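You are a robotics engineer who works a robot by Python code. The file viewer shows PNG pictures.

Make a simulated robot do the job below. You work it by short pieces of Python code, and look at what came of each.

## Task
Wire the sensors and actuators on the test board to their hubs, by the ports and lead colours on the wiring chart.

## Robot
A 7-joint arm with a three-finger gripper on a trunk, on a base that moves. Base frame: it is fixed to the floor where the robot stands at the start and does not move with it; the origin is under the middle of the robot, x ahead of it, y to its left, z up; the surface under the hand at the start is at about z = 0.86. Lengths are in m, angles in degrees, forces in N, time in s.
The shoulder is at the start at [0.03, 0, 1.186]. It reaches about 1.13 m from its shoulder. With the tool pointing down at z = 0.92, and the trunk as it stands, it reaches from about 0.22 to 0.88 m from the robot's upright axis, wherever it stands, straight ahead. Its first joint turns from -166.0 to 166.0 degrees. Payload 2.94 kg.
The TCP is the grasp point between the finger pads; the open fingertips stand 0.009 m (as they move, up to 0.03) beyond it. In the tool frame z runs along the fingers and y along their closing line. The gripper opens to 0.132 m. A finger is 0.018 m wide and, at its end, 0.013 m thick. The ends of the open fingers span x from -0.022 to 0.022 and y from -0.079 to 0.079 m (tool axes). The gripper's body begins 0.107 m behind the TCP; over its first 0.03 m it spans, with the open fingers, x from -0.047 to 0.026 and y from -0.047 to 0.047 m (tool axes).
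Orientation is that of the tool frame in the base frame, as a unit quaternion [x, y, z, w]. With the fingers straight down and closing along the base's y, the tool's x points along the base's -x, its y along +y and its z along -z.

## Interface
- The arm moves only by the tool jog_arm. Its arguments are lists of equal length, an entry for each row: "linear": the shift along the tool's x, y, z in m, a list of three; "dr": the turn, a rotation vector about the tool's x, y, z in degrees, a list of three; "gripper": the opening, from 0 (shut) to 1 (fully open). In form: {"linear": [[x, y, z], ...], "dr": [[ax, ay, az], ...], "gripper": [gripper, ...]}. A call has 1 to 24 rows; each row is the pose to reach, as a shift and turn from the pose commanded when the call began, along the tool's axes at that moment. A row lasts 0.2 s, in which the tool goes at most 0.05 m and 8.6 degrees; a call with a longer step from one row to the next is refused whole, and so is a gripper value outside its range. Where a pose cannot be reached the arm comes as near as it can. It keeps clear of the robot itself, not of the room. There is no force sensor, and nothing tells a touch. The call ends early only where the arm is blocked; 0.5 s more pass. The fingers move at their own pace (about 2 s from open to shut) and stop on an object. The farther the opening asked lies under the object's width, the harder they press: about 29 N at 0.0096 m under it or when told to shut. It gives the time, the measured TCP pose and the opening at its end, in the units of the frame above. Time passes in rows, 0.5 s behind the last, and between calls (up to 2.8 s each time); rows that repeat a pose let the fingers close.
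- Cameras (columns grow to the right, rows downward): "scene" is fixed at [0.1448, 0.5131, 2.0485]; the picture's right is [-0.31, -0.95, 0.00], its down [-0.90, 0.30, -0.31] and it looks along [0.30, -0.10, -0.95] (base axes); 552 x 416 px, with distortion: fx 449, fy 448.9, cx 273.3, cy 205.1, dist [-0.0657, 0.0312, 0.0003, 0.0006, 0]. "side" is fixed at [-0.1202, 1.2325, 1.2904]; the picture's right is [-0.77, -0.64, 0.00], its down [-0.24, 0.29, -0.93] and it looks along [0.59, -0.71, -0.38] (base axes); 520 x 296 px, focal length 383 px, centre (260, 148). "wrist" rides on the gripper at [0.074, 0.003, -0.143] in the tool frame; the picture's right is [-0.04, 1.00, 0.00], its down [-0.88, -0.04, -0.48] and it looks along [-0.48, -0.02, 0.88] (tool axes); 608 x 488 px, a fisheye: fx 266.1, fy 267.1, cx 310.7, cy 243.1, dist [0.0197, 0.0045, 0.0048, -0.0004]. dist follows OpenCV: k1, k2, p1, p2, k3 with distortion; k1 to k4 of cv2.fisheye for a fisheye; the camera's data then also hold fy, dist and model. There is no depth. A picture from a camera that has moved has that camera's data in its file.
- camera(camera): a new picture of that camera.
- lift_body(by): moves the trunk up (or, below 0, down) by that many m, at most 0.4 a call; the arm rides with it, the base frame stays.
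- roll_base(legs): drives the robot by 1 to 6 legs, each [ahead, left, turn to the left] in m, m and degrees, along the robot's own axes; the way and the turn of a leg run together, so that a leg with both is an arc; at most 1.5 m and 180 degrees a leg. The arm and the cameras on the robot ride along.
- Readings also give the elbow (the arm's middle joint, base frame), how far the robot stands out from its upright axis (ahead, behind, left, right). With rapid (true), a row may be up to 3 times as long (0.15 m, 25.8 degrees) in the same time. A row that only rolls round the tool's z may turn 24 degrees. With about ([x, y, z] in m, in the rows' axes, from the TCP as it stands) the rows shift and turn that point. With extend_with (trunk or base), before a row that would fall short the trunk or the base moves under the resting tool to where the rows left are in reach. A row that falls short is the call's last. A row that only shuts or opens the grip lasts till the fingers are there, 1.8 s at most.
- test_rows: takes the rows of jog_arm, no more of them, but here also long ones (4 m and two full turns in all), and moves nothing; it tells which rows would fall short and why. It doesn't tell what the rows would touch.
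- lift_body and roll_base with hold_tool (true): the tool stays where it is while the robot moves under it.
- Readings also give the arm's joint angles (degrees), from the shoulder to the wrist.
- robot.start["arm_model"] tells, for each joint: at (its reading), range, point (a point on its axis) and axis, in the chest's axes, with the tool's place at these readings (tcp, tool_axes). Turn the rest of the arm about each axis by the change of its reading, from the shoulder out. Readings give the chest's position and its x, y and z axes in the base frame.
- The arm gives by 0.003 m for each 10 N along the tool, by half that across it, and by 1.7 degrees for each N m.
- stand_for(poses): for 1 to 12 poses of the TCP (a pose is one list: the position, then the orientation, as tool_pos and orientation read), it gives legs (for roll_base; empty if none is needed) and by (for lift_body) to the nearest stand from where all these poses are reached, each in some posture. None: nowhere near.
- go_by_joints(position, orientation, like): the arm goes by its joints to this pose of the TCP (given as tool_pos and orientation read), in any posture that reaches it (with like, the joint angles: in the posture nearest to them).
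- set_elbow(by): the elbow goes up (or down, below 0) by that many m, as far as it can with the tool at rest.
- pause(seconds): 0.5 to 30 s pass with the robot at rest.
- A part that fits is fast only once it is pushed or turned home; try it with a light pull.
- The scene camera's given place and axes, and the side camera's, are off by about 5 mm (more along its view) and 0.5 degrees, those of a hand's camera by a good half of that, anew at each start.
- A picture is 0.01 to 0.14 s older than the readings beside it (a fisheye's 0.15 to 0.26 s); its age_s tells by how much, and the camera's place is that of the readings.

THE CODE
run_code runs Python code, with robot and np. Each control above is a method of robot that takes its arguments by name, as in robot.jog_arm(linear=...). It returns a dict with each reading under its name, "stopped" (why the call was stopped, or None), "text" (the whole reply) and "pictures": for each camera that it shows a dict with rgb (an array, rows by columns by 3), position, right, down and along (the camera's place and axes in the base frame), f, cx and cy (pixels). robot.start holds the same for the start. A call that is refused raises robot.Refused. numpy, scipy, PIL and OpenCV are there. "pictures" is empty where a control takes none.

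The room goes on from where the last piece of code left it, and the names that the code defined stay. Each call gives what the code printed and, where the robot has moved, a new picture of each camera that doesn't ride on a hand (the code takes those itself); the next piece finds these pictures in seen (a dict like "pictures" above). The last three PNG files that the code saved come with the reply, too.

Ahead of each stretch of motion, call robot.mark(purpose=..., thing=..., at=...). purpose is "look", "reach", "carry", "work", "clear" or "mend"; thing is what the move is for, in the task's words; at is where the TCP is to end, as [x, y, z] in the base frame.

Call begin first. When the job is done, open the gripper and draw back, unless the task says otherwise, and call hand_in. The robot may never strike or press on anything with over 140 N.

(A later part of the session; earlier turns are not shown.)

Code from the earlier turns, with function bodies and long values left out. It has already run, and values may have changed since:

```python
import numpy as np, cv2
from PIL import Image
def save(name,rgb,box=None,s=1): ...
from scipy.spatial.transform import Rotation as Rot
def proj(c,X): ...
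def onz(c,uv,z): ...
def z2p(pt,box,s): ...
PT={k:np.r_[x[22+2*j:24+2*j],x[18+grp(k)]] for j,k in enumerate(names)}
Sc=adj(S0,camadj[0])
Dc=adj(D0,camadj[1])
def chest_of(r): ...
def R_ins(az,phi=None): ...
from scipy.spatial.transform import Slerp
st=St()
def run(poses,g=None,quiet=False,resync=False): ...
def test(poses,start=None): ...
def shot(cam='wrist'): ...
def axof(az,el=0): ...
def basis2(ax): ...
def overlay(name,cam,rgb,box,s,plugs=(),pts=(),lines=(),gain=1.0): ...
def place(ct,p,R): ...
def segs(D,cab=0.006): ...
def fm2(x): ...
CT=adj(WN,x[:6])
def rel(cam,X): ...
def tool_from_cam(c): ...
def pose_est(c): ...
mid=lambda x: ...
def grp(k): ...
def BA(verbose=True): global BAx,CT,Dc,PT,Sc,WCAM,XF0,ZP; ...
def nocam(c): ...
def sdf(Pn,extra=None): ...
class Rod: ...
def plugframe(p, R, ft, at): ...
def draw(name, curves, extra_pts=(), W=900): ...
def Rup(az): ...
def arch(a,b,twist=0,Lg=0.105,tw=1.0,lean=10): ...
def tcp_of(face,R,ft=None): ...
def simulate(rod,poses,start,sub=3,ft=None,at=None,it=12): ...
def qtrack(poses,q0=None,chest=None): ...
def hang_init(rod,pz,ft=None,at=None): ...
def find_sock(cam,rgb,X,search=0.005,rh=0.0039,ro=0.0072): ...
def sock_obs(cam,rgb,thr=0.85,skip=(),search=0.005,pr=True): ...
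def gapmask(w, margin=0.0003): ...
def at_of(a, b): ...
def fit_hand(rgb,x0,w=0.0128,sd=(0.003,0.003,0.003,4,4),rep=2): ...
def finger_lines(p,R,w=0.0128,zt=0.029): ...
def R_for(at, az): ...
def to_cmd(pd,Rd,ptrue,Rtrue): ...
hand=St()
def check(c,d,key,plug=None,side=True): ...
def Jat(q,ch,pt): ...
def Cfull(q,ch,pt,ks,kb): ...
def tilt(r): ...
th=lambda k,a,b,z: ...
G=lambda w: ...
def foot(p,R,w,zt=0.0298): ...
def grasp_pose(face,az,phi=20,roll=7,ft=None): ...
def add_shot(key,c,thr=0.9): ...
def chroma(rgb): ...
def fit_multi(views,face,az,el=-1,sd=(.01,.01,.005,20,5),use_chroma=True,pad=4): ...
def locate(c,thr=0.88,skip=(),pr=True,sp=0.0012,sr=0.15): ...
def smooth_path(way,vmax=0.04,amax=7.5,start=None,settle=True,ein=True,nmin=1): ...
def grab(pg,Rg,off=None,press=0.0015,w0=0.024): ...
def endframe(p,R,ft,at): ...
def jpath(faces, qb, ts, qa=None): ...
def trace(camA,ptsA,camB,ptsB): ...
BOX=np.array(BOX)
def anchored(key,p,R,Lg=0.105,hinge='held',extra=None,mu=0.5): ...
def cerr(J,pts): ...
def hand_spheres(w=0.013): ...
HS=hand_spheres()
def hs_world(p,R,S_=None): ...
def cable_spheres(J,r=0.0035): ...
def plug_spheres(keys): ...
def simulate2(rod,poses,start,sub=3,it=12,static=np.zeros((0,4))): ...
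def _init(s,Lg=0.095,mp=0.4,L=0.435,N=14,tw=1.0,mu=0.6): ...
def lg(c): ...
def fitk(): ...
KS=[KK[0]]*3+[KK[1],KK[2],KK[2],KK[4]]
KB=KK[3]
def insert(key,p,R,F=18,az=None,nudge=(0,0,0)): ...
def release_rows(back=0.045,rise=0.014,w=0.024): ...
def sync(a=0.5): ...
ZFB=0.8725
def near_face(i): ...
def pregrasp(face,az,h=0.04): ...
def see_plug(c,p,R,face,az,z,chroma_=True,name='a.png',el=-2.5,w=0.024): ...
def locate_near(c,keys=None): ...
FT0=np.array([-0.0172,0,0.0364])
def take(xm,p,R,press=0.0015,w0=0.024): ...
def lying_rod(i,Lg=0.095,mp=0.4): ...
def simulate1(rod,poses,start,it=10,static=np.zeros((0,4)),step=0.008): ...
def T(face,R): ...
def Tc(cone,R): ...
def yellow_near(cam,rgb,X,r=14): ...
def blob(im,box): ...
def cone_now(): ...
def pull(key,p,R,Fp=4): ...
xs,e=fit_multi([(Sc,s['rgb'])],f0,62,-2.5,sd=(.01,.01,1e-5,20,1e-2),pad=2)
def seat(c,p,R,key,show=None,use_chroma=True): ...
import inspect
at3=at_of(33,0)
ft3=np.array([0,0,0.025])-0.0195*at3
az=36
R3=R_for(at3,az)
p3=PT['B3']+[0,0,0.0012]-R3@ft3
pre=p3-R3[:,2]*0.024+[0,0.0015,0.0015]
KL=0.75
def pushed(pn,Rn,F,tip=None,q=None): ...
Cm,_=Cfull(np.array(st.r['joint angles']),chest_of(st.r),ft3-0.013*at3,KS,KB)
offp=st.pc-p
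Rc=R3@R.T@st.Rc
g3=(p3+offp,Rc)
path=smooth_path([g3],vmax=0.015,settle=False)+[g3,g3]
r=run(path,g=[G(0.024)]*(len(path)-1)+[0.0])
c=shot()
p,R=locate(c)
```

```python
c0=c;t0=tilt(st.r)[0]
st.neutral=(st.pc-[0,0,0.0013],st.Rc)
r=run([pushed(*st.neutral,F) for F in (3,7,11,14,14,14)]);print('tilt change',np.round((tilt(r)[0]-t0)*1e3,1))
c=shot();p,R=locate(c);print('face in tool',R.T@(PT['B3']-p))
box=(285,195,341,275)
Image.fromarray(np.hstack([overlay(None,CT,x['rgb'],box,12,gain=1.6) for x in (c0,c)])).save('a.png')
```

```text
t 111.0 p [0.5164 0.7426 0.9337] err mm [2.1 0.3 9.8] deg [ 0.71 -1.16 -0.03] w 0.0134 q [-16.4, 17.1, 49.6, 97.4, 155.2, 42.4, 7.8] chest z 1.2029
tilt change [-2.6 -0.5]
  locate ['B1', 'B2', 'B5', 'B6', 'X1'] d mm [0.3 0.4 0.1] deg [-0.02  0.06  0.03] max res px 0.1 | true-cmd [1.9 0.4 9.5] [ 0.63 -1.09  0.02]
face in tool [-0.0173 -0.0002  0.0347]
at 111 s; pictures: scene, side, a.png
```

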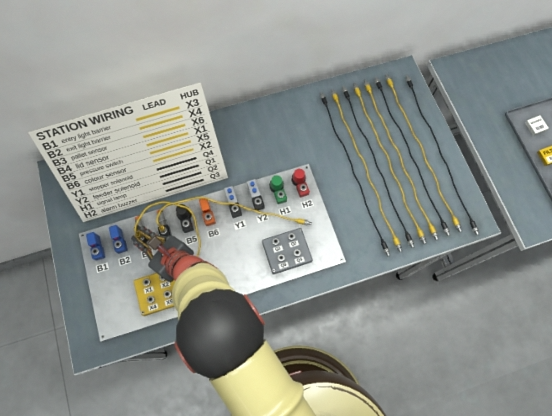

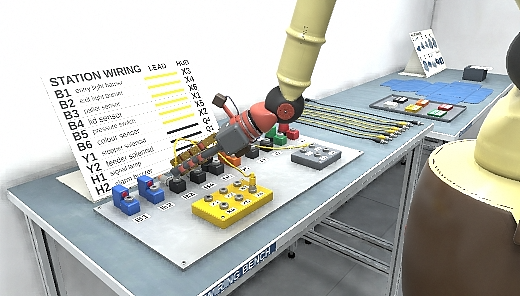

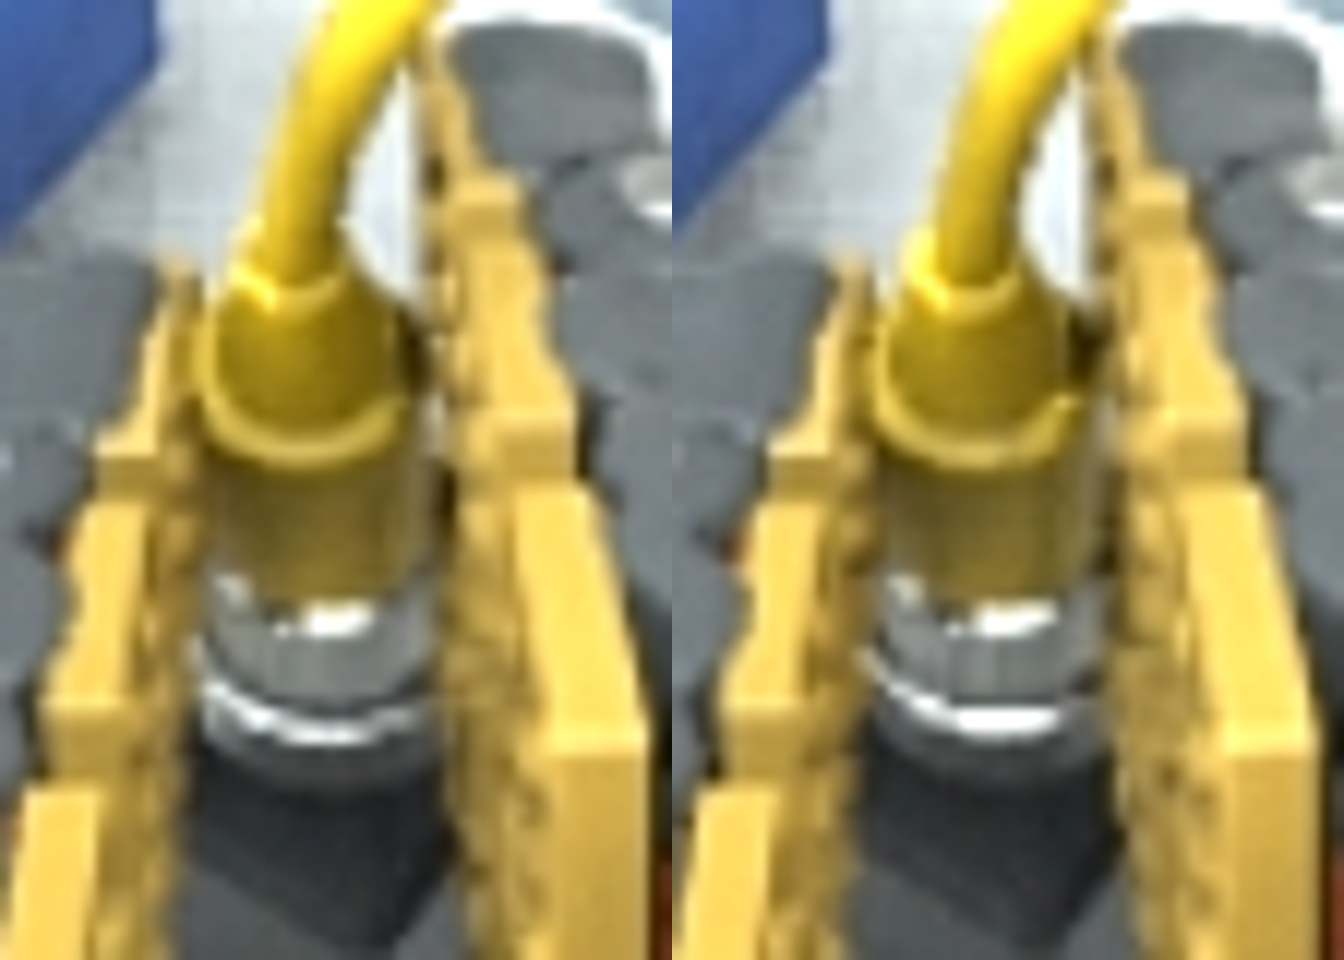

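```python
st.t0=t0
r=run([pushed(*st.neutral,F) for F in(7,0,-3,-3)]);print('tilt change',np.round((tilt(r)[0]-st.t0)*1e3,1))
c1=shot();p,R=locate(c1);print('face in tool',R.T@(PT['B3']-p))
Image.fromarray(np.hstack([overlay(None,CT,x['rgb'],box,10,gain=1.6) for x in (c0,c,c1)])).save('a.png')
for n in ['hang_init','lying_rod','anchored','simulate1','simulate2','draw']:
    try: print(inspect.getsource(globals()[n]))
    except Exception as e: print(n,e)
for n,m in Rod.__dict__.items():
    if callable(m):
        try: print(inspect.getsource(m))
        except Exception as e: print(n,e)
print(BOX)
```

```text
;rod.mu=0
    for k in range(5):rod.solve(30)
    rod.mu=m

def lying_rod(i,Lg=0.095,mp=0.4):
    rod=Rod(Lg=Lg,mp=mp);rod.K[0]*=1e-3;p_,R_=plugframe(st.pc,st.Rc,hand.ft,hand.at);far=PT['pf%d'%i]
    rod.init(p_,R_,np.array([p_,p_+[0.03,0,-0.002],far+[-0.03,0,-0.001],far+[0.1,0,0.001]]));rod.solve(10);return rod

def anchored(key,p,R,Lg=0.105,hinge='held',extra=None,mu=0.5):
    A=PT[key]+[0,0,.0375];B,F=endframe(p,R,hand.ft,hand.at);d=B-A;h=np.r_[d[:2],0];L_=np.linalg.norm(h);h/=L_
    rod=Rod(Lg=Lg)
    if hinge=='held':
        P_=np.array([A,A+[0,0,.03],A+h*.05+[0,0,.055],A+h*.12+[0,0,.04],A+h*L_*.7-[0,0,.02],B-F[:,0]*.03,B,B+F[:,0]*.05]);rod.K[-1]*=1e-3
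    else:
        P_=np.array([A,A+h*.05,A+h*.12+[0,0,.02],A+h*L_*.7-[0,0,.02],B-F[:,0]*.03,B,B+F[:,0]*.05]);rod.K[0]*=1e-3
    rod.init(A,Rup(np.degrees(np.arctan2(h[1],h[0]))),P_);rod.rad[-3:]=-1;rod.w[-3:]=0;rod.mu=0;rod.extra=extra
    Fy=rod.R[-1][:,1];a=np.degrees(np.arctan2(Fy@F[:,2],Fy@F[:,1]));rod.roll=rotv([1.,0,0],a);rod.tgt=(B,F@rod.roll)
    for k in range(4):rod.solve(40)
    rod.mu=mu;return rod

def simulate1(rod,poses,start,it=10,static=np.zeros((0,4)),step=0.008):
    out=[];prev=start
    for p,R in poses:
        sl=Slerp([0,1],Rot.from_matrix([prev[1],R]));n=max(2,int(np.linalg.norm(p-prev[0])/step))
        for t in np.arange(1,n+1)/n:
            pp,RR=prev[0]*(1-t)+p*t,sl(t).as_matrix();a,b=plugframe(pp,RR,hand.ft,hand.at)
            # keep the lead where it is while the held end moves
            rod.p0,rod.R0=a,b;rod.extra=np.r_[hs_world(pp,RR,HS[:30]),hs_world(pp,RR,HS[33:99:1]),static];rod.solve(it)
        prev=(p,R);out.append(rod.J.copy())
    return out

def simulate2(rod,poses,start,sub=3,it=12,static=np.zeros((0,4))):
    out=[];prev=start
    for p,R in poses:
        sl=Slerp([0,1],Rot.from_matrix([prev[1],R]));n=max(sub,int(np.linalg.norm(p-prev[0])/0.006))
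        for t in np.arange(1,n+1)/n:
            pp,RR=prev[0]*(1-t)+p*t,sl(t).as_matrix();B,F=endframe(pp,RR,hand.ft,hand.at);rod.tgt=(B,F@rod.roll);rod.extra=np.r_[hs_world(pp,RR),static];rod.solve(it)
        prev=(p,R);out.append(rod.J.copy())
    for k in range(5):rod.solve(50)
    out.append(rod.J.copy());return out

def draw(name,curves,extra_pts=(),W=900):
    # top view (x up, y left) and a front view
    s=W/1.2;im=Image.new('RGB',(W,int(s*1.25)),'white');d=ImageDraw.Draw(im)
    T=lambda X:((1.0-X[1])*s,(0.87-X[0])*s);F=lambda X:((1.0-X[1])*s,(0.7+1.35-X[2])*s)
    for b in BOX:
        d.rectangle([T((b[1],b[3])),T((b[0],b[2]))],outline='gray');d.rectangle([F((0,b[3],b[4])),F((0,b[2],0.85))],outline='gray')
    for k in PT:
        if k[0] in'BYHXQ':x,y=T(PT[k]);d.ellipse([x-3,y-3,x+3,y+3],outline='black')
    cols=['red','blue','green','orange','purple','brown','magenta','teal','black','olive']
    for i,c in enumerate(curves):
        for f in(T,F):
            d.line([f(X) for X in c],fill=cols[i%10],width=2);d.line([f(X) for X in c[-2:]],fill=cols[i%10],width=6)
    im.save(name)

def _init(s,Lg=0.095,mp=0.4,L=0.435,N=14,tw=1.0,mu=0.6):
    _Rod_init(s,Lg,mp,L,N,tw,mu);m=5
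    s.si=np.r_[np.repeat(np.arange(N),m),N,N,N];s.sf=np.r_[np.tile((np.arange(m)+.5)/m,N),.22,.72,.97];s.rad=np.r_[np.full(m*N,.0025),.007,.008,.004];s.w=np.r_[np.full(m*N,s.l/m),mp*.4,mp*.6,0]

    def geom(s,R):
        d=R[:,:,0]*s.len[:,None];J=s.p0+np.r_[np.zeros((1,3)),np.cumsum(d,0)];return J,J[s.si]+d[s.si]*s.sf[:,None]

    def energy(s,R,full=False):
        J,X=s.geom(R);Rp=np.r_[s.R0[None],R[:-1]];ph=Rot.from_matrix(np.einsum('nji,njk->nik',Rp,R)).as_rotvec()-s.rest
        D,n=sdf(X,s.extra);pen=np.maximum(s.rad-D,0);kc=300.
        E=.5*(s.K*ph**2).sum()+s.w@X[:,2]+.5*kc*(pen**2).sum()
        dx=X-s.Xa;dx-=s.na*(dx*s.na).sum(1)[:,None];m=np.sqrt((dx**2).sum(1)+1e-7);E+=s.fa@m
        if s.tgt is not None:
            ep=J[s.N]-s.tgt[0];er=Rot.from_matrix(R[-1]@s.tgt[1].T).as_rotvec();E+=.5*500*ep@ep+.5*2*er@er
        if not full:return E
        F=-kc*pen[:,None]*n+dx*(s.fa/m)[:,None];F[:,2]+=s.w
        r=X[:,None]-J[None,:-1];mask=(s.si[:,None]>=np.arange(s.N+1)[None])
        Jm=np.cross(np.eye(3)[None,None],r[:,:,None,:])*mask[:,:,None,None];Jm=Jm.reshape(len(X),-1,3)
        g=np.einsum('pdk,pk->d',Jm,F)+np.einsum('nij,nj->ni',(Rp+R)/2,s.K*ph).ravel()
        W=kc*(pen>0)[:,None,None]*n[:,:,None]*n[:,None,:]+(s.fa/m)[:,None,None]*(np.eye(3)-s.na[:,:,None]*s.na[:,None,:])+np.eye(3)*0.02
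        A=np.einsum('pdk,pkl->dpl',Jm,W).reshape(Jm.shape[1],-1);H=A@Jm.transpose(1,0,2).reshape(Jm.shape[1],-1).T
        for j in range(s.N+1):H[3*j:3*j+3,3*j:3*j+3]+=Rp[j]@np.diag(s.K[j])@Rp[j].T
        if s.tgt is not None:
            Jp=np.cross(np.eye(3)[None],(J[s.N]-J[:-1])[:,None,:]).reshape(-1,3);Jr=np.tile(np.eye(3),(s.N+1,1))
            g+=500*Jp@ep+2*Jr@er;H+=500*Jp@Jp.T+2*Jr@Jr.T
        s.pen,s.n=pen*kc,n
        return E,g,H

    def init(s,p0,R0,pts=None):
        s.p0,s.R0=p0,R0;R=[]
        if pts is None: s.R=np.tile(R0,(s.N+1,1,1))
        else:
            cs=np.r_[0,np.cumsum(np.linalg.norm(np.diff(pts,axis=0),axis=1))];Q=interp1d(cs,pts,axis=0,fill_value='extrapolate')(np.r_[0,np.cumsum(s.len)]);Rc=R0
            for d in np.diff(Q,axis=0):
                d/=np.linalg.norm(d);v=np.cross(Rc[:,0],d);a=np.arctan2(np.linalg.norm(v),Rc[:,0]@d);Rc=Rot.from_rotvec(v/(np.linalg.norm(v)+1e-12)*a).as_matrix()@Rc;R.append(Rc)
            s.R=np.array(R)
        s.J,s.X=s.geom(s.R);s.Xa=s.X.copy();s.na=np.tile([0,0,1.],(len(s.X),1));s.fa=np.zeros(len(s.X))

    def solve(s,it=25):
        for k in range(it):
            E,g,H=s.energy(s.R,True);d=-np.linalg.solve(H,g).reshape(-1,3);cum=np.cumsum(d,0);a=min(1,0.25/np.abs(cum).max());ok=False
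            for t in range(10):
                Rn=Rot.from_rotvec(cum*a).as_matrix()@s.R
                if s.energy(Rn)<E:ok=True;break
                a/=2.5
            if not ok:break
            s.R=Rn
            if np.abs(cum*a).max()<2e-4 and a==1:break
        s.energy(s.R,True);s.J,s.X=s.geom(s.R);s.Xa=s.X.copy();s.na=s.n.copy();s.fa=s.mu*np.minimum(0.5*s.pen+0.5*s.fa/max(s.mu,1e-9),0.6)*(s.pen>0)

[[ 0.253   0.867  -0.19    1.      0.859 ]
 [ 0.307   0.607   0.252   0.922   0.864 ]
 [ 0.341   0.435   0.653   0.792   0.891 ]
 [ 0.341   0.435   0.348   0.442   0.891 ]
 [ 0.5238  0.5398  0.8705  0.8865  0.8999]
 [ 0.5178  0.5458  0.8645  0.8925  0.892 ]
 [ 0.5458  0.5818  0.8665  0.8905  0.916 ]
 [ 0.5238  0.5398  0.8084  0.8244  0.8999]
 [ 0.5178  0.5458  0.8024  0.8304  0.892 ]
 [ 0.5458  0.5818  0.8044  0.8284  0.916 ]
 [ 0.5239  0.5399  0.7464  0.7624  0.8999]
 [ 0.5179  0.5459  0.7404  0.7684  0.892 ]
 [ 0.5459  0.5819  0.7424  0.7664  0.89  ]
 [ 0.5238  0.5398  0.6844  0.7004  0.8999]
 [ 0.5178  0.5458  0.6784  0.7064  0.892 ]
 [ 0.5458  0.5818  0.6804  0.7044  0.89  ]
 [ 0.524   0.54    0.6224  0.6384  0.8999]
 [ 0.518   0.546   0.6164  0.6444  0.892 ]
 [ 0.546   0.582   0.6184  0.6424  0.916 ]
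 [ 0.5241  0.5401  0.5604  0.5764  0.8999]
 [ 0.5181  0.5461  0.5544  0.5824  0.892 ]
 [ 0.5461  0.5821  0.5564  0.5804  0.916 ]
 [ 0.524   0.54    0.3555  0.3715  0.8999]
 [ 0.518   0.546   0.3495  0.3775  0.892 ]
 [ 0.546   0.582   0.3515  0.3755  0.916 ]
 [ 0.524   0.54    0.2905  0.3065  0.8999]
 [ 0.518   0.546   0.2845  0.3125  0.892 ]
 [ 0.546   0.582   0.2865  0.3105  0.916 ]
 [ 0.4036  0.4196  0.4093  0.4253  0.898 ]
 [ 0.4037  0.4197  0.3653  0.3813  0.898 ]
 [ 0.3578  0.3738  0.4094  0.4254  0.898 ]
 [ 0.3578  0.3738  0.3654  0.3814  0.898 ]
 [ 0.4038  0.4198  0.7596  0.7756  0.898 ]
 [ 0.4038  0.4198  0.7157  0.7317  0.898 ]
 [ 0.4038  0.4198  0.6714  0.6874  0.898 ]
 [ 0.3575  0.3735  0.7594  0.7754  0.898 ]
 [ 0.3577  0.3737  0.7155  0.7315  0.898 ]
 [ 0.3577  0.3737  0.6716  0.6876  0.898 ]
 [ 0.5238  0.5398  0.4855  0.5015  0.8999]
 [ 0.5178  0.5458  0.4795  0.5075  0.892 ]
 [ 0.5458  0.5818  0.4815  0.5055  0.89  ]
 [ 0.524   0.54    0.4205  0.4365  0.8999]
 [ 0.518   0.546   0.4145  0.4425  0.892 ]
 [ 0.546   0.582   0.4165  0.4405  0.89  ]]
at 112 s; pictures: scene, side, a.png
```

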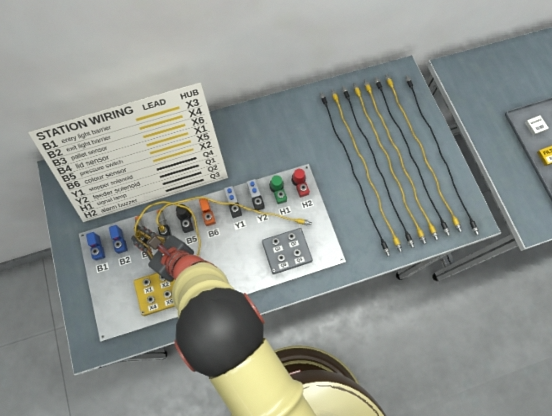

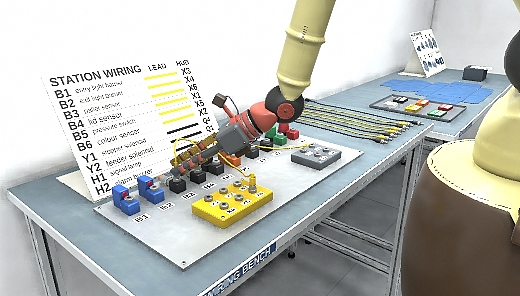

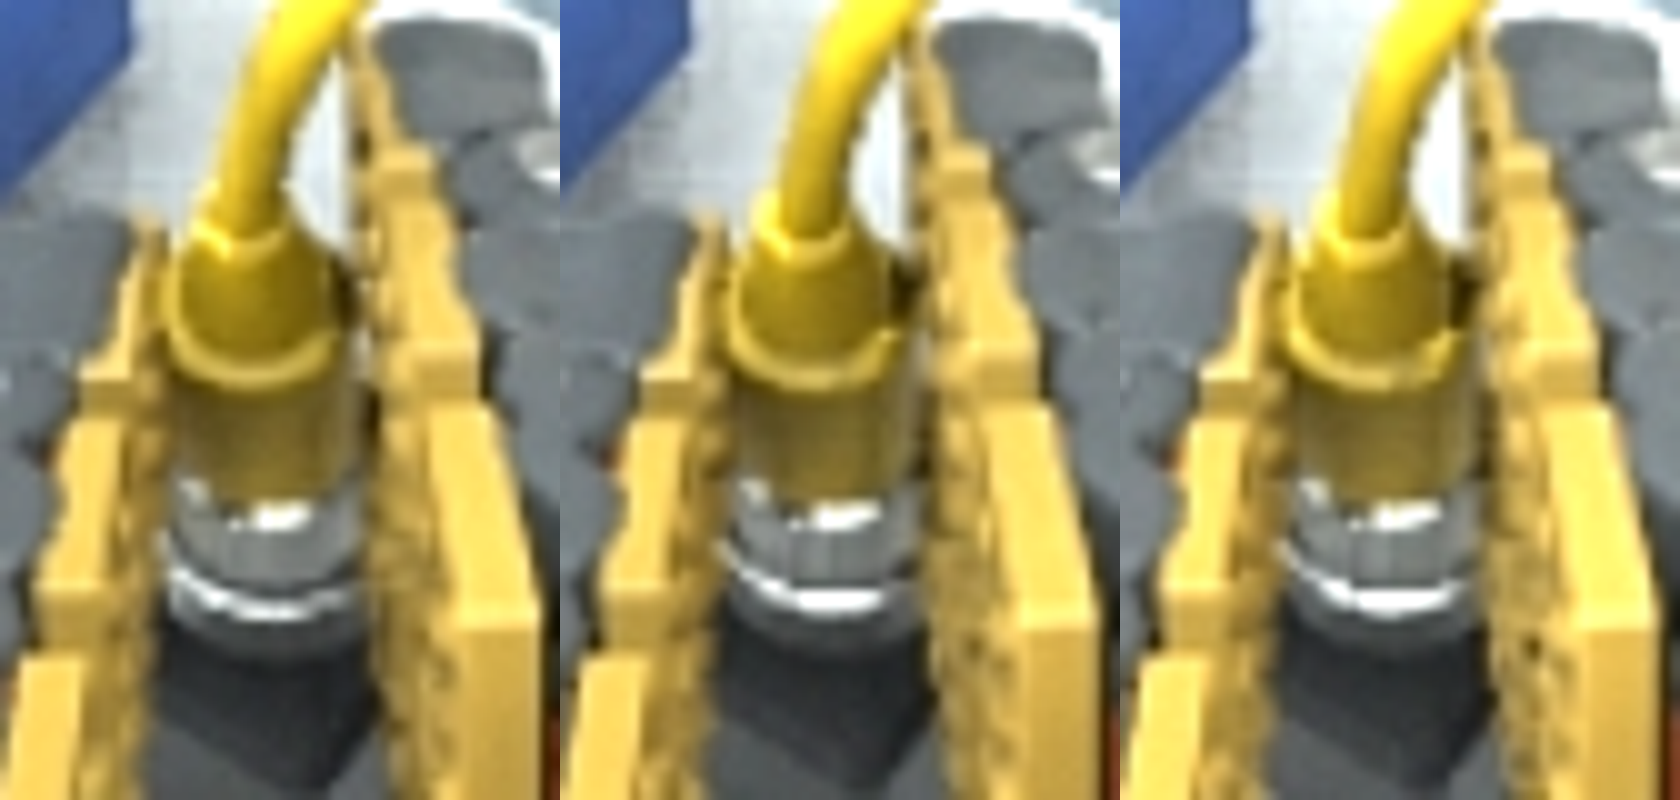

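```python
print(xs)
pn,Rn=st.neutral
pre,Rg=pregrasp(xs[:3],xs[3],h=0.045)
def slerpR(Ra,Rb,t): return Slerp([0,1],Rot.from_matrix([Ra,Rb]))(t).as_matrix()
w1=(pn-Rn[:,2]*0.045+[0,0,0.002],Rn)
w2=(np.array([0.445,0.60,0.995]),slerpR(Rn,Rg,0.3))
w3=(np.array([0.452,0.42,0.985]),slerpR(Rn,Rg,0.8))
path=smooth_path([w1,w2,w3,(pre,Rg)],vmax=0.042,start=(pn,Rn))
print(len(path),pre);Q=qtrack(path);print(np.round(Q[::2],0));print(test(path))
```

```text
[ 0.4393  0.3162  0.8725 58.5124 -2.5   ]
15 [0.451  0.3444 0.9463]
[[-16.  15.  50. 100. 154.  43.   8.   0.]
 [-10.   7.  45. 109. 142.  32.  13.   0.]
 [ -4.   9.  28. 119. 114.  18.  31.   0.]
 [ -1.  27.  -5. 131.  56.  12.  80.   0.]
 [  2.  32. -10. 127.   1.  20. 127.   0.]
 [  3.  37. -10. 121. -20.  32. 140.   0.]
 [  5.  43. -10. 116. -32.  39. 145.   0.]
 [  5.  44. -10. 115. -34.  40. 146.   0.]]
every row is in reach
at 112 s; pictures: scene, side
```

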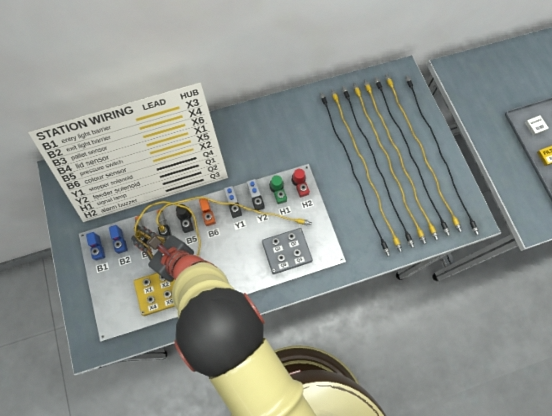

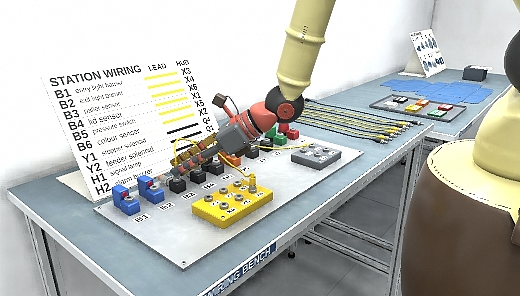

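```python
w2=(np.array([0.448,0.60,0.995]),R_ins(58,52))
w3=(np.array([0.455,0.43,0.99]),R_ins(68,88))
path=smooth_path([w1,w2,w3,(pre,Rg)],vmax=0.042,start=(pn,Rn))
Q=qtrack(path);print(len(path),np.round(Q[:,5].min()),np.abs(np.diff(Q[:,:7],axis=0)).max(0).round())
robot.mark(purpose='reach',thing='free plug of the yellow lead in B4',at=grasp_pose(xs[:3],xs[3])[0].tolist())
r=run([(pn,Rn),(pn,Rn)]+path,g=[0,G(0.024)]+[G(0.024)]*len(path));sync()
c=shot();p,R=locate(c);xm=see_plug(c,p,R,xs[:3],xs[3],ZFB);save('b.png',c['rgb'],s=2)
```

```text
16 29.0 [ 5.  4.  8.  5. 19.  4. 14.]
t 116.3 p [0.4507 0.3432 0.9465] err mm [-0.3 -1.2  0.2] deg [-0.33  0.08 -0.23] w 0.0244 q [4.9, 32.6, 10.3, 105.1, -34.0, 40.1, 146.0] chest z 1.2022
  locate ['H1', 'H2', 'Q1', 'Q2', 'Q3', 'Q4', 'Y2'] d mm [ 2.4  3.2 -0.3] deg [ 0.07 -0.04  0.04] max res px 0.21 | true-cmd [0.9 1.6 0.6] [-0.09  0.03 -0.01]
plug [ 0.4395  0.316   0.8725 59.6865 -2.5001] rms 7.1 moved [ 0.2 -0.2 -0. ]
at 116 s; pictures: scene, side, a.png, b.png
```

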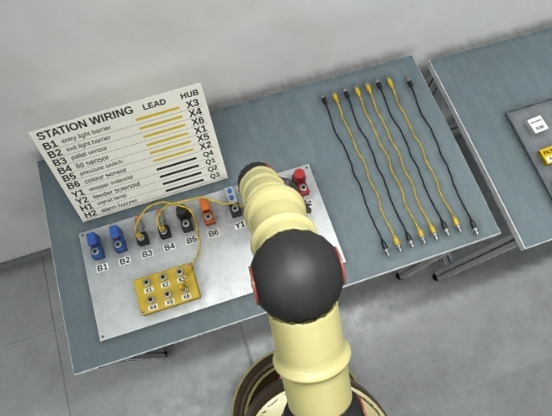

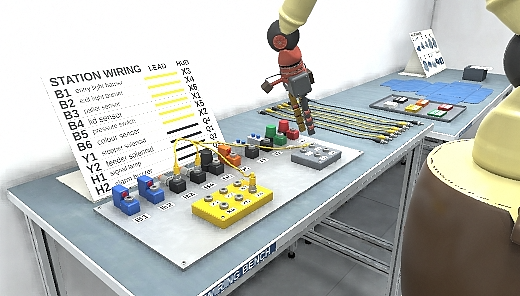

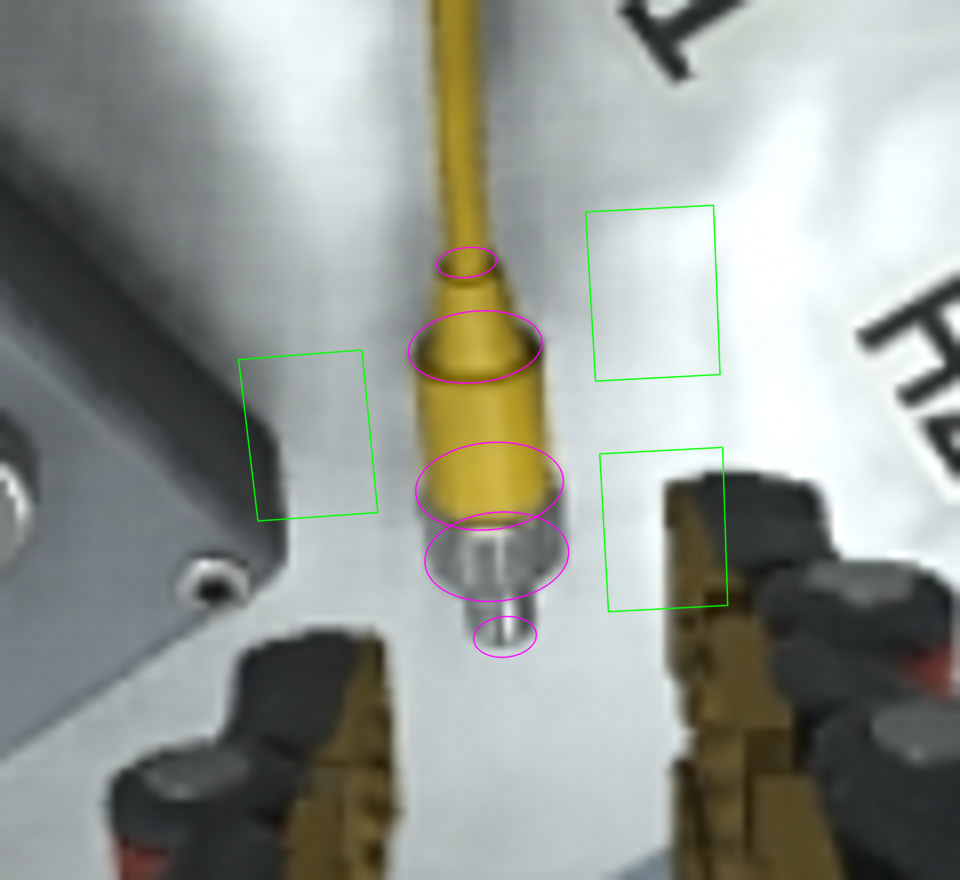

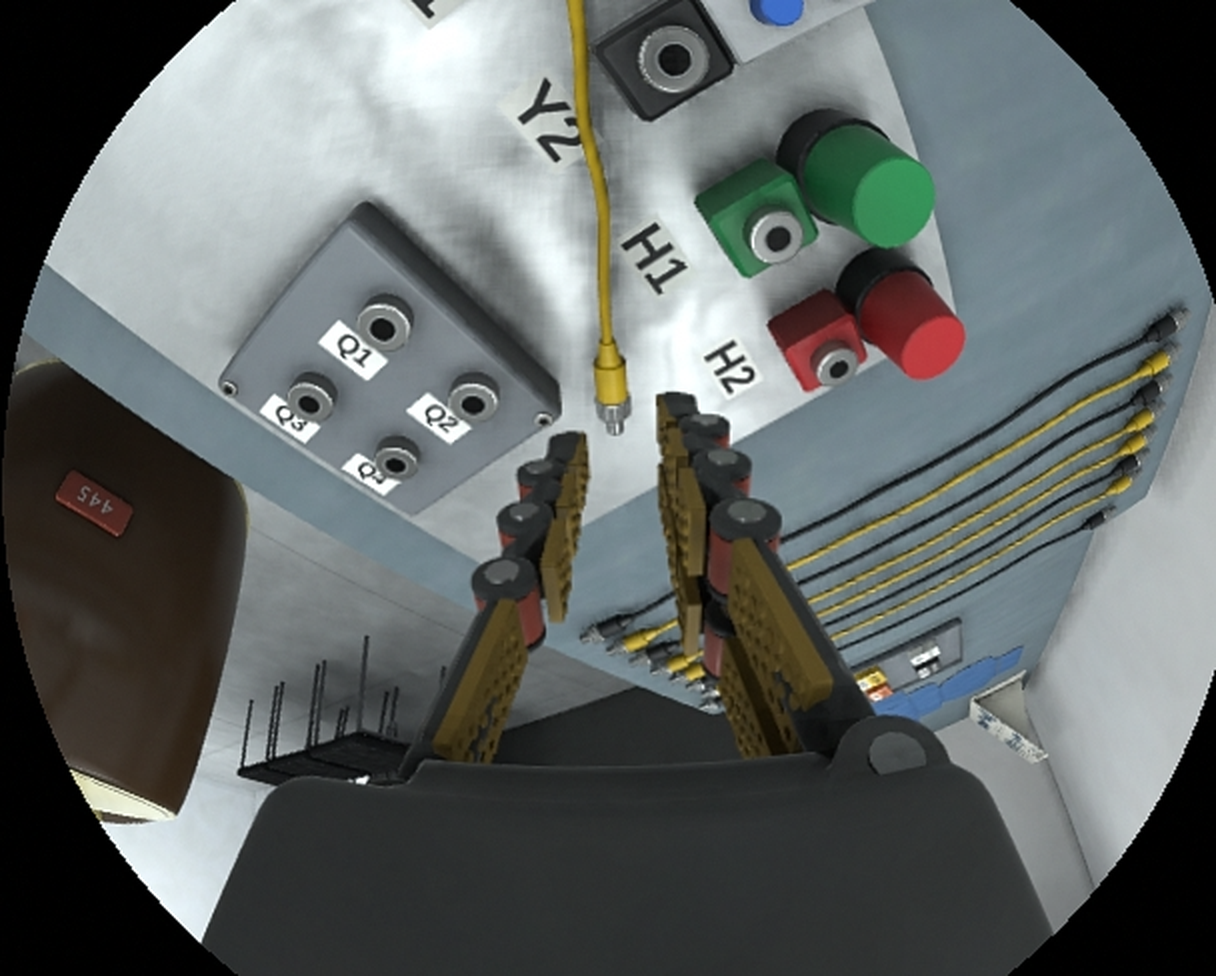

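```python
cam=place(CT,p,R);u=proj(cam,xm[:3]+0.015*axof(xm[3]))[0].astype(int);bx=(u[0]-60,u[1]-55,u[0]+60,u[1]+55)
ax=axof(xm[3]);lt=np.cross([0,0,1.],ax)
def ul(px,z):
    X=onz(cam,z2p(px,bx,8)[None],z)[0];return np.round([(X-xm[:3])@ax*1e3,(X-xm[:3])@lt*1e3],1),X.round(4)
for nm,px,z in[('base edge',(20,145),.8645),('base edge',(150,295),.8645),('base',(255,420),.8645),('base corner',(277,455),.8645),('top corner',(288,555),.891),('top',(270,585),.891),('top edge',(245,505),.891),('top edge',(20,285),.891),('right edge',(100,690),.891)]:print(nm,*ul(px,z))
print(np.round(HS[:33]*1e3,1))
save('a.png',c['rgb'],box=(230,170,380,330),s=8)
```

```text
base edge [54.8 41.9] [0.4309 0.3845 0.8645]
base edge [35.  32.4] [0.4292 0.3626 0.8645]
base [17.2 24.1] [0.4273 0.343  0.8645]
base corner [12.  22.4] [0.4262 0.3377 0.8645]
top corner [19.6 21.5] [0.4308 0.3438 0.891 ]
top [16.1 23.8] [0.427 0.342 0.891]
top edge [26.6 24.7] [0.4316 0.3514 0.891 ]
top edge [54.9 40.5] [0.4322 0.3839 0.891 ]
right edge [ 5.6 43.2] [0.405  0.3427 0.891 ]
[[  -3.   -13.3   22.5    6.8]
 [   3.   -13.3   22.5    6.8]
 [  -3.   -13.3   15.     6.8]
 [   3.   -13.3   15.     6.8]
 [  -3.   -13.3    7.5    6.8]
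 [   3.   -13.3    7.5    6.8]
 [  -3.   -13.3    0.     6.8]
 [   3.   -13.3    0.     6.8]
 [  -3.   -13.3   -7.5    6.8]
 [   3.   -13.3   -7.5    6.8]
 [  -3.   -13.3  -15.     6.8]
 [   3.   -13.3  -15.     6.8]
 [  -3.   -13.3  -22.5    6.8]
 [   3.   -13.3  -22.5    6.8]
 [  -3.   -13.3  -30.     6.8]
 [   3.   -13.3  -30.     6.8]
 [  -3.   -13.3  -37.5    6.8]
 [   3.   -13.3  -37.5    6.8]
 [  -3.   -13.3  -45.     6.8]
 [   3.   -13.3  -45.     6.8]
 [  -2.   -19.9    3.     8.5]
 [   2.   -19.9    3.     8.5]
 [  -2.   -19.9  -24.     8.5]
 [   2.   -19.9  -24.     8.5]
 [  -2.   -19.9  -50.     8.5]
 [   2.   -19.9  -50.     8.5]
 [   0.   -21.2  -56.     9.5]
 [   0.   -23.2  -65.     9.5]
 [   0.   -25.1  -74.     9.5]
 [   0.   -27.1  -83.     9.5]
 [   0.   -29.1  -92.     9.5]
 [   0.   -31.  -101.     9.5]
 [   0.   -33.  -110.     9.5]]
at 116 s; pictures: a.png
```

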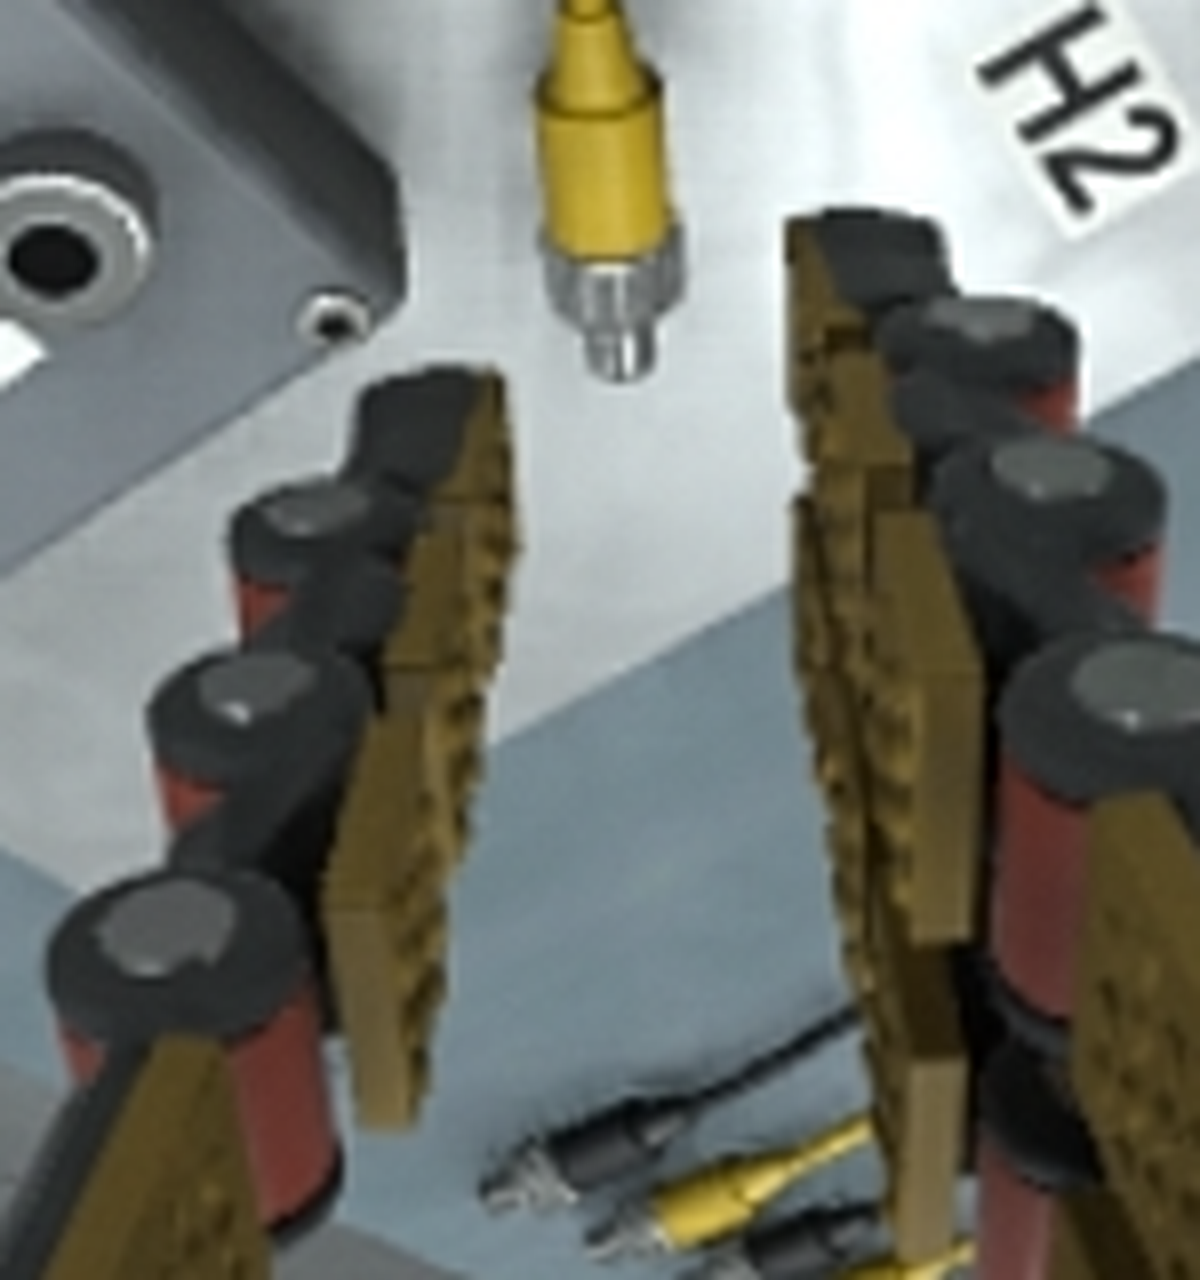

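```python
print(FT0)
face=xm[:3]+ax*0.0005-lt*0.0043
pg,Rg=grasp_pose(face,xm[3],roll=3);pg=pg-[0,0,0.001]
def rel(P_): return np.round(np.c_[(P_-xm[:3])@ax,(P_-xm[:3])@lt,P_[:,2]-.8645]*1e3,1)
w=0.0245
pts=np.array([[x,-w/2-t,z] for z in(0.0298,0.012) for t in (0,0.013) for x in(-.009,.009)]+[[.022,w/2,.0298],[.022,w/2+.013,.0298]])
print(rel(pts@Rg.T+pg))
offp=st.pc-p;Rc=Rg@R.T@st.Rc
s1=(pg+offp+[0,0,0.013]-lt*0.002+ax*0.003,Rc)
s0=(pg+offp+[0,0,0.028]-lt*0.004+ax*0.008,Rc)
print(rel(pts@Rg.T+s1[0]-offp))
r=run(smooth_path([s0,s1],vmax=0.012))
c=shot();p,R=locate(c);print(rel(pts@R.T+p));save('a.png',c['rgb'],box=(250,170,370,290),s=9)
```

```text
[-0.0172  0.      0.0364]
[[ 10.5   8.1   9.8]
 [ 27.4   7.8   3.6]
 [ 10.5  21.1   9.1]
 [ 27.4  20.8   2.9]
 [ 16.6   9.   26.5]
 [ 33.5   8.7  20.3]
 [ 16.6  22.   25.8]
 [ 33.5  21.6  19.6]
 [ 39.6 -16.9   0.4]
 [ 39.6 -29.9   1.1]]
[[ 13.5   6.1  22.8]
 [ 30.4   5.8  16.6]
 [ 13.5  19.1  22.1]
 [ 30.4  18.8  15.9]
 [ 19.6   7.   39.5]
 [ 36.5   6.7  33.3]
 [ 19.6  20.   38.8]
 [ 36.5  19.6  32.6]
 [ 42.6 -18.9  13.4]
 [ 42.6 -31.9  14.1]]
t 117.6 p [0.458  0.3392 0.9122] err mm [-0.9 -0.5 -0. ] deg [-0.17 -0.11  0.04] w 0.0244 q [6.0, 37.5, 10.4, 101.2, -30.9, 40.5, 140.3] chest z 1.2022
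  locate ['H1', 'H2', 'Q1', 'Q2', 'Q3', 'Q4', 'Y2'] d mm [3.5 2.9 1. ] deg [-0.01 -0.03  0.11] max res px 0.23 | true-cmd [2.  1.9 1.3] [-0.23 -0.2   0.19]
[[ 14.2   5.1  23.5]
 [ 31.2   4.8  17.3]
 [ 14.2  18.1  22.7]
 [ 31.1  17.8  16.6]
 [ 20.3   6.1  40.2]
 [ 37.2   5.8  34. ]
 [ 20.3  19.1  39.4]
 [ 37.2  18.8  33.3]
 [ 43.5 -19.8  14.3]
 [ 43.5 -32.8  15. ]]
at 118 s; pictures: scene, side, a.png
```

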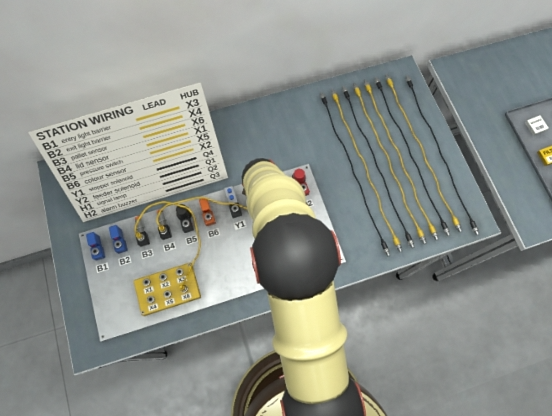

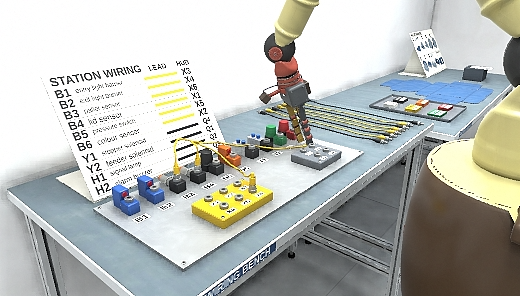

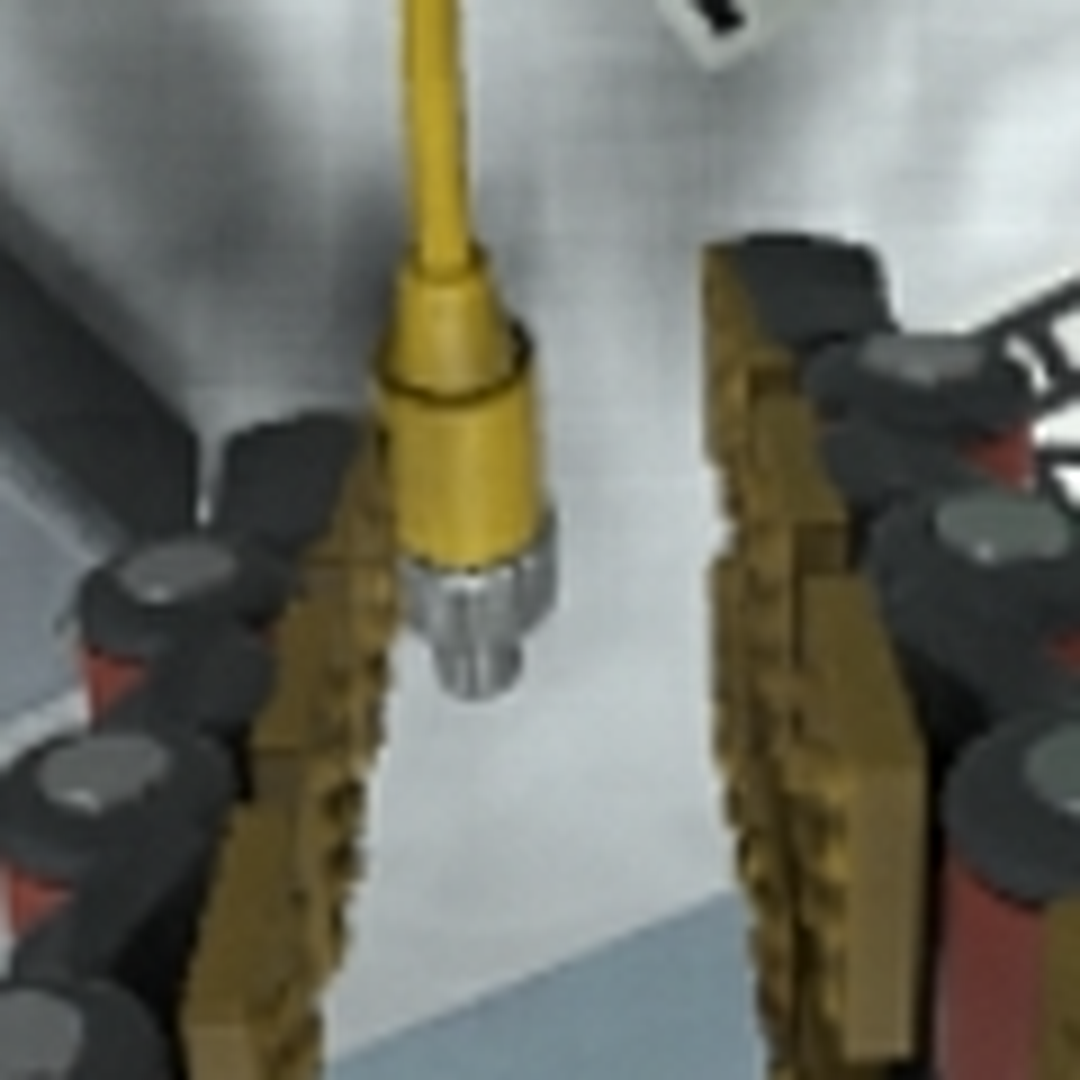

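```python
offp=st.pc-p;Rc=Rg@R.T@st.Rc;t=pg+offp-lt*0.0005;t0=tilt(st.r)[0]
rows=[(t+[0,0,0.010]+ax*0.002-lt*0.0003,Rc),(t+[0,0,0.005]+ax*0.001,Rc),(t+[0,0,0.001],Rc),(t,Rc),(t,Rc)]
r=run(rows,g=[G(0.024)]*4+[0]);print('tilt',np.round((tilt(r)[0]-t0)*1e3,1))
c=shot();p,R=locate(c);print(rel(pts@R.T+p)[[1,8]])
def inhand(c,w=None,x0=(-0.0176,0,0.036,18,0),gain=1.4):
    x,e=fit_hand(c['rgb'],np.array(x0),w=st.r['width'] if w is None else w,sd=(0.002,0.002,0.0007,1,3));print('in hand',x,round(e,1))
    a=overlay(None,CT,c['rgb'],(285,195,341,275),12,[(x[:3],at_of(*x[3:]))],gain=gain);b=overlay(None,CT,c['rgb'],(285,195,341,275),12,gain=gain);Image.fromarray(np.hstack([a,b])).save('a.png');return x
x=inhand(c);hand.ft=x[:3];hand.at=at_of(*x[3:])
```

```text
t 119.3 p [0.4572 0.3365 0.9008] err mm [ 2.2 -1.1  2.3] deg [-0.31 -0.34  0.24] w 0.0131 q [6.3, 38.4, 11.0, 100.8, -31.5, 39.6, 140.9] chest z 1.2022
tilt [-0.3 -0.1]
  locate ['H1', 'H2', 'Q1', 'Q2', 'Q3', 'Q4'] d mm [ 2.1  2.7 -0.8] deg [-0.06 -0.17 -0.03] max res px 0.14 | true-cmd [3.8 0.1 2.5] [-0.38 -0.48  0.2 ]
[[ 26.7   4.6   4.8]
 [ 38.9 -20.1   1.7]]
in hand [-0.0164  0.0002  0.0363 19.3597 -1.296 ] 13.4
at 119 s; pictures: scene, side, a.png
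```

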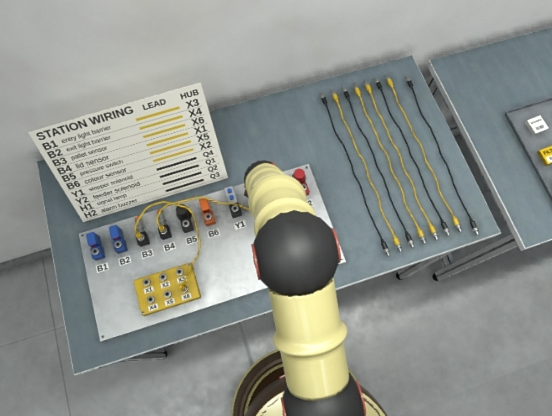

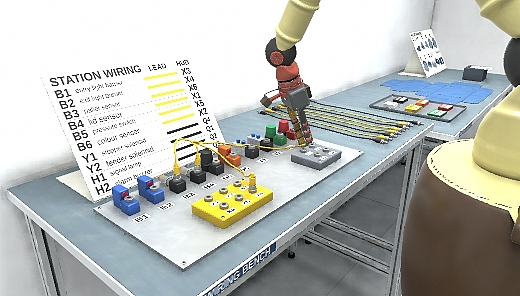

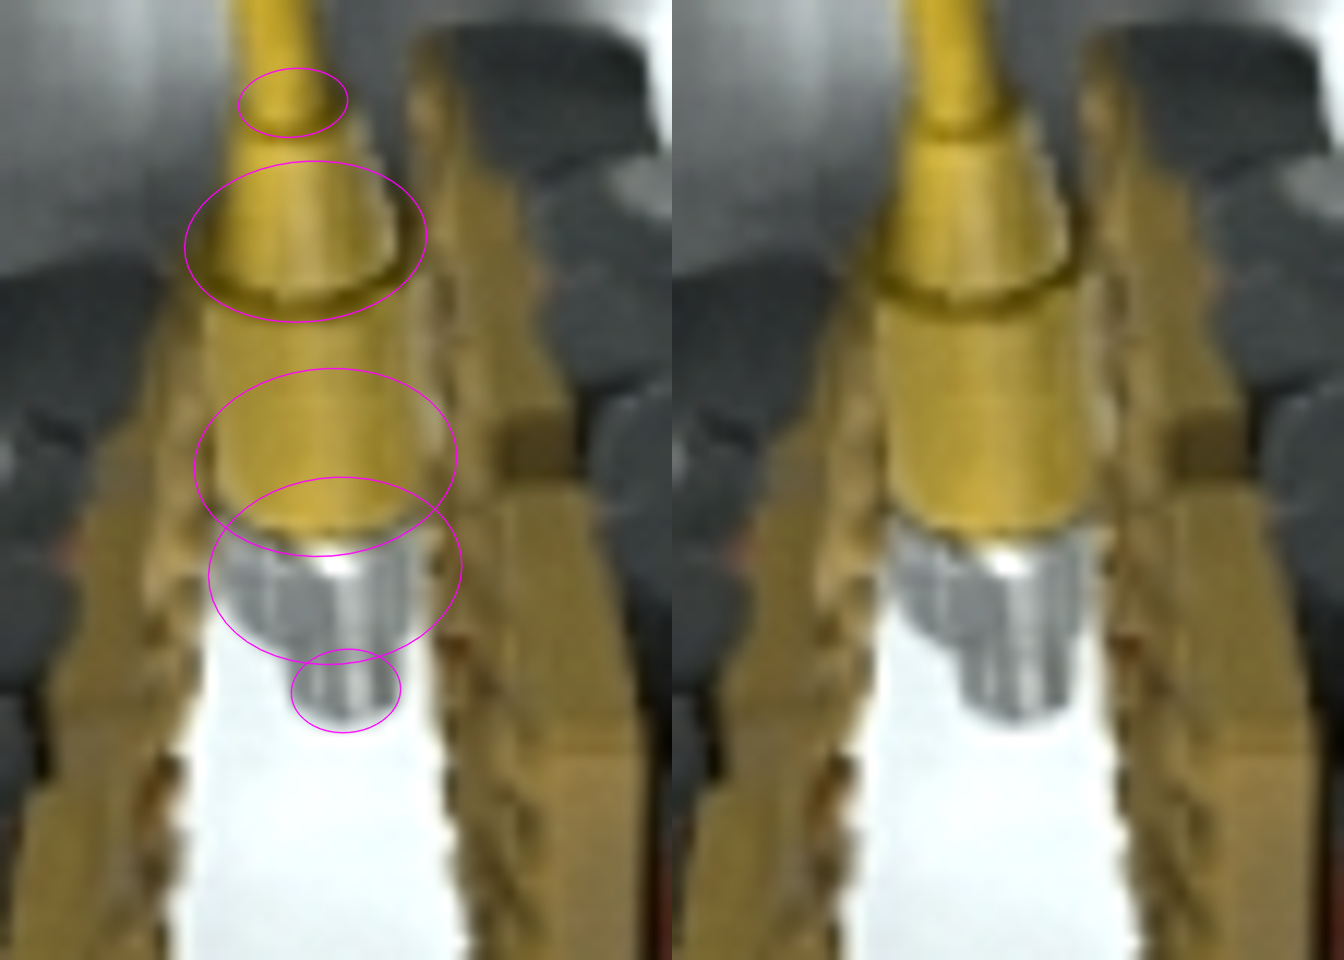

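```python
from scipy.interpolate import CubicSpline
def dense(P_,step=0.004):
    P_=np.array(P_,float);s=np.r_[0,np.cumsum(np.linalg.norm(np.diff(P_,axis=0),axis=1))];return CubicSpline(s,P_)(np.arange(0,s[-1],step))
def sph(P_,r): return np.c_[P_,np.full(len(P_),r)]
def plugsph(k): return np.array([[*(PT[k]+[0,0,h]),r_] for h,r_ in[(.004,.008),(.012,.007),(.02,.007),(.026,.006),(.033,.004)]])
CAB={0:dense([(0.532,0.754,0.9375),(0.537,0.748,0.968),(0.562,0.70,0.978),(0.568,0.635,0.94),(0.54,0.597,0.895),(0.49,0.605,0.872),(0.43,0.645,0.893),(0.366,0.679,0.935)])}
BOX[2]=[.336,.428,.645,.799,.888];BOX[3]=[.336,.430,.339,.450,.888]
s=shot('scene');d=shot('side')
overlay('a.png',Sc,s['rgb'],(70,170,330,330),5,lines=[CAB[0]]);overlay('b.png',Dc,d['rgb'],(100,100,340,230),6,lines=[CAB[0]])
print(np.linalg.norm(np.diff(CAB[0],axis=0),axis=1).sum())
import time
stat=np.r_[sph(CAB[0],0.0025),plugsph('B3'),plugsph('X6')]
t_=time.time();rod=anchored('B4',p,R,Lg=0.095,extra=stat);print(time.time()-t_)
overlay('a.png',Sc,s['rgb'],(70,170,330,330),5,lines=[CAB[0],rod.J]);overlay('b.png',Dc,d['rgb'],(100,100,340,230),6,lines=[CAB[0],rod.J])
```

```text
0.45114526893234175
0.45987772941589355
at 119 s; pictures: a.png, b.png
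```

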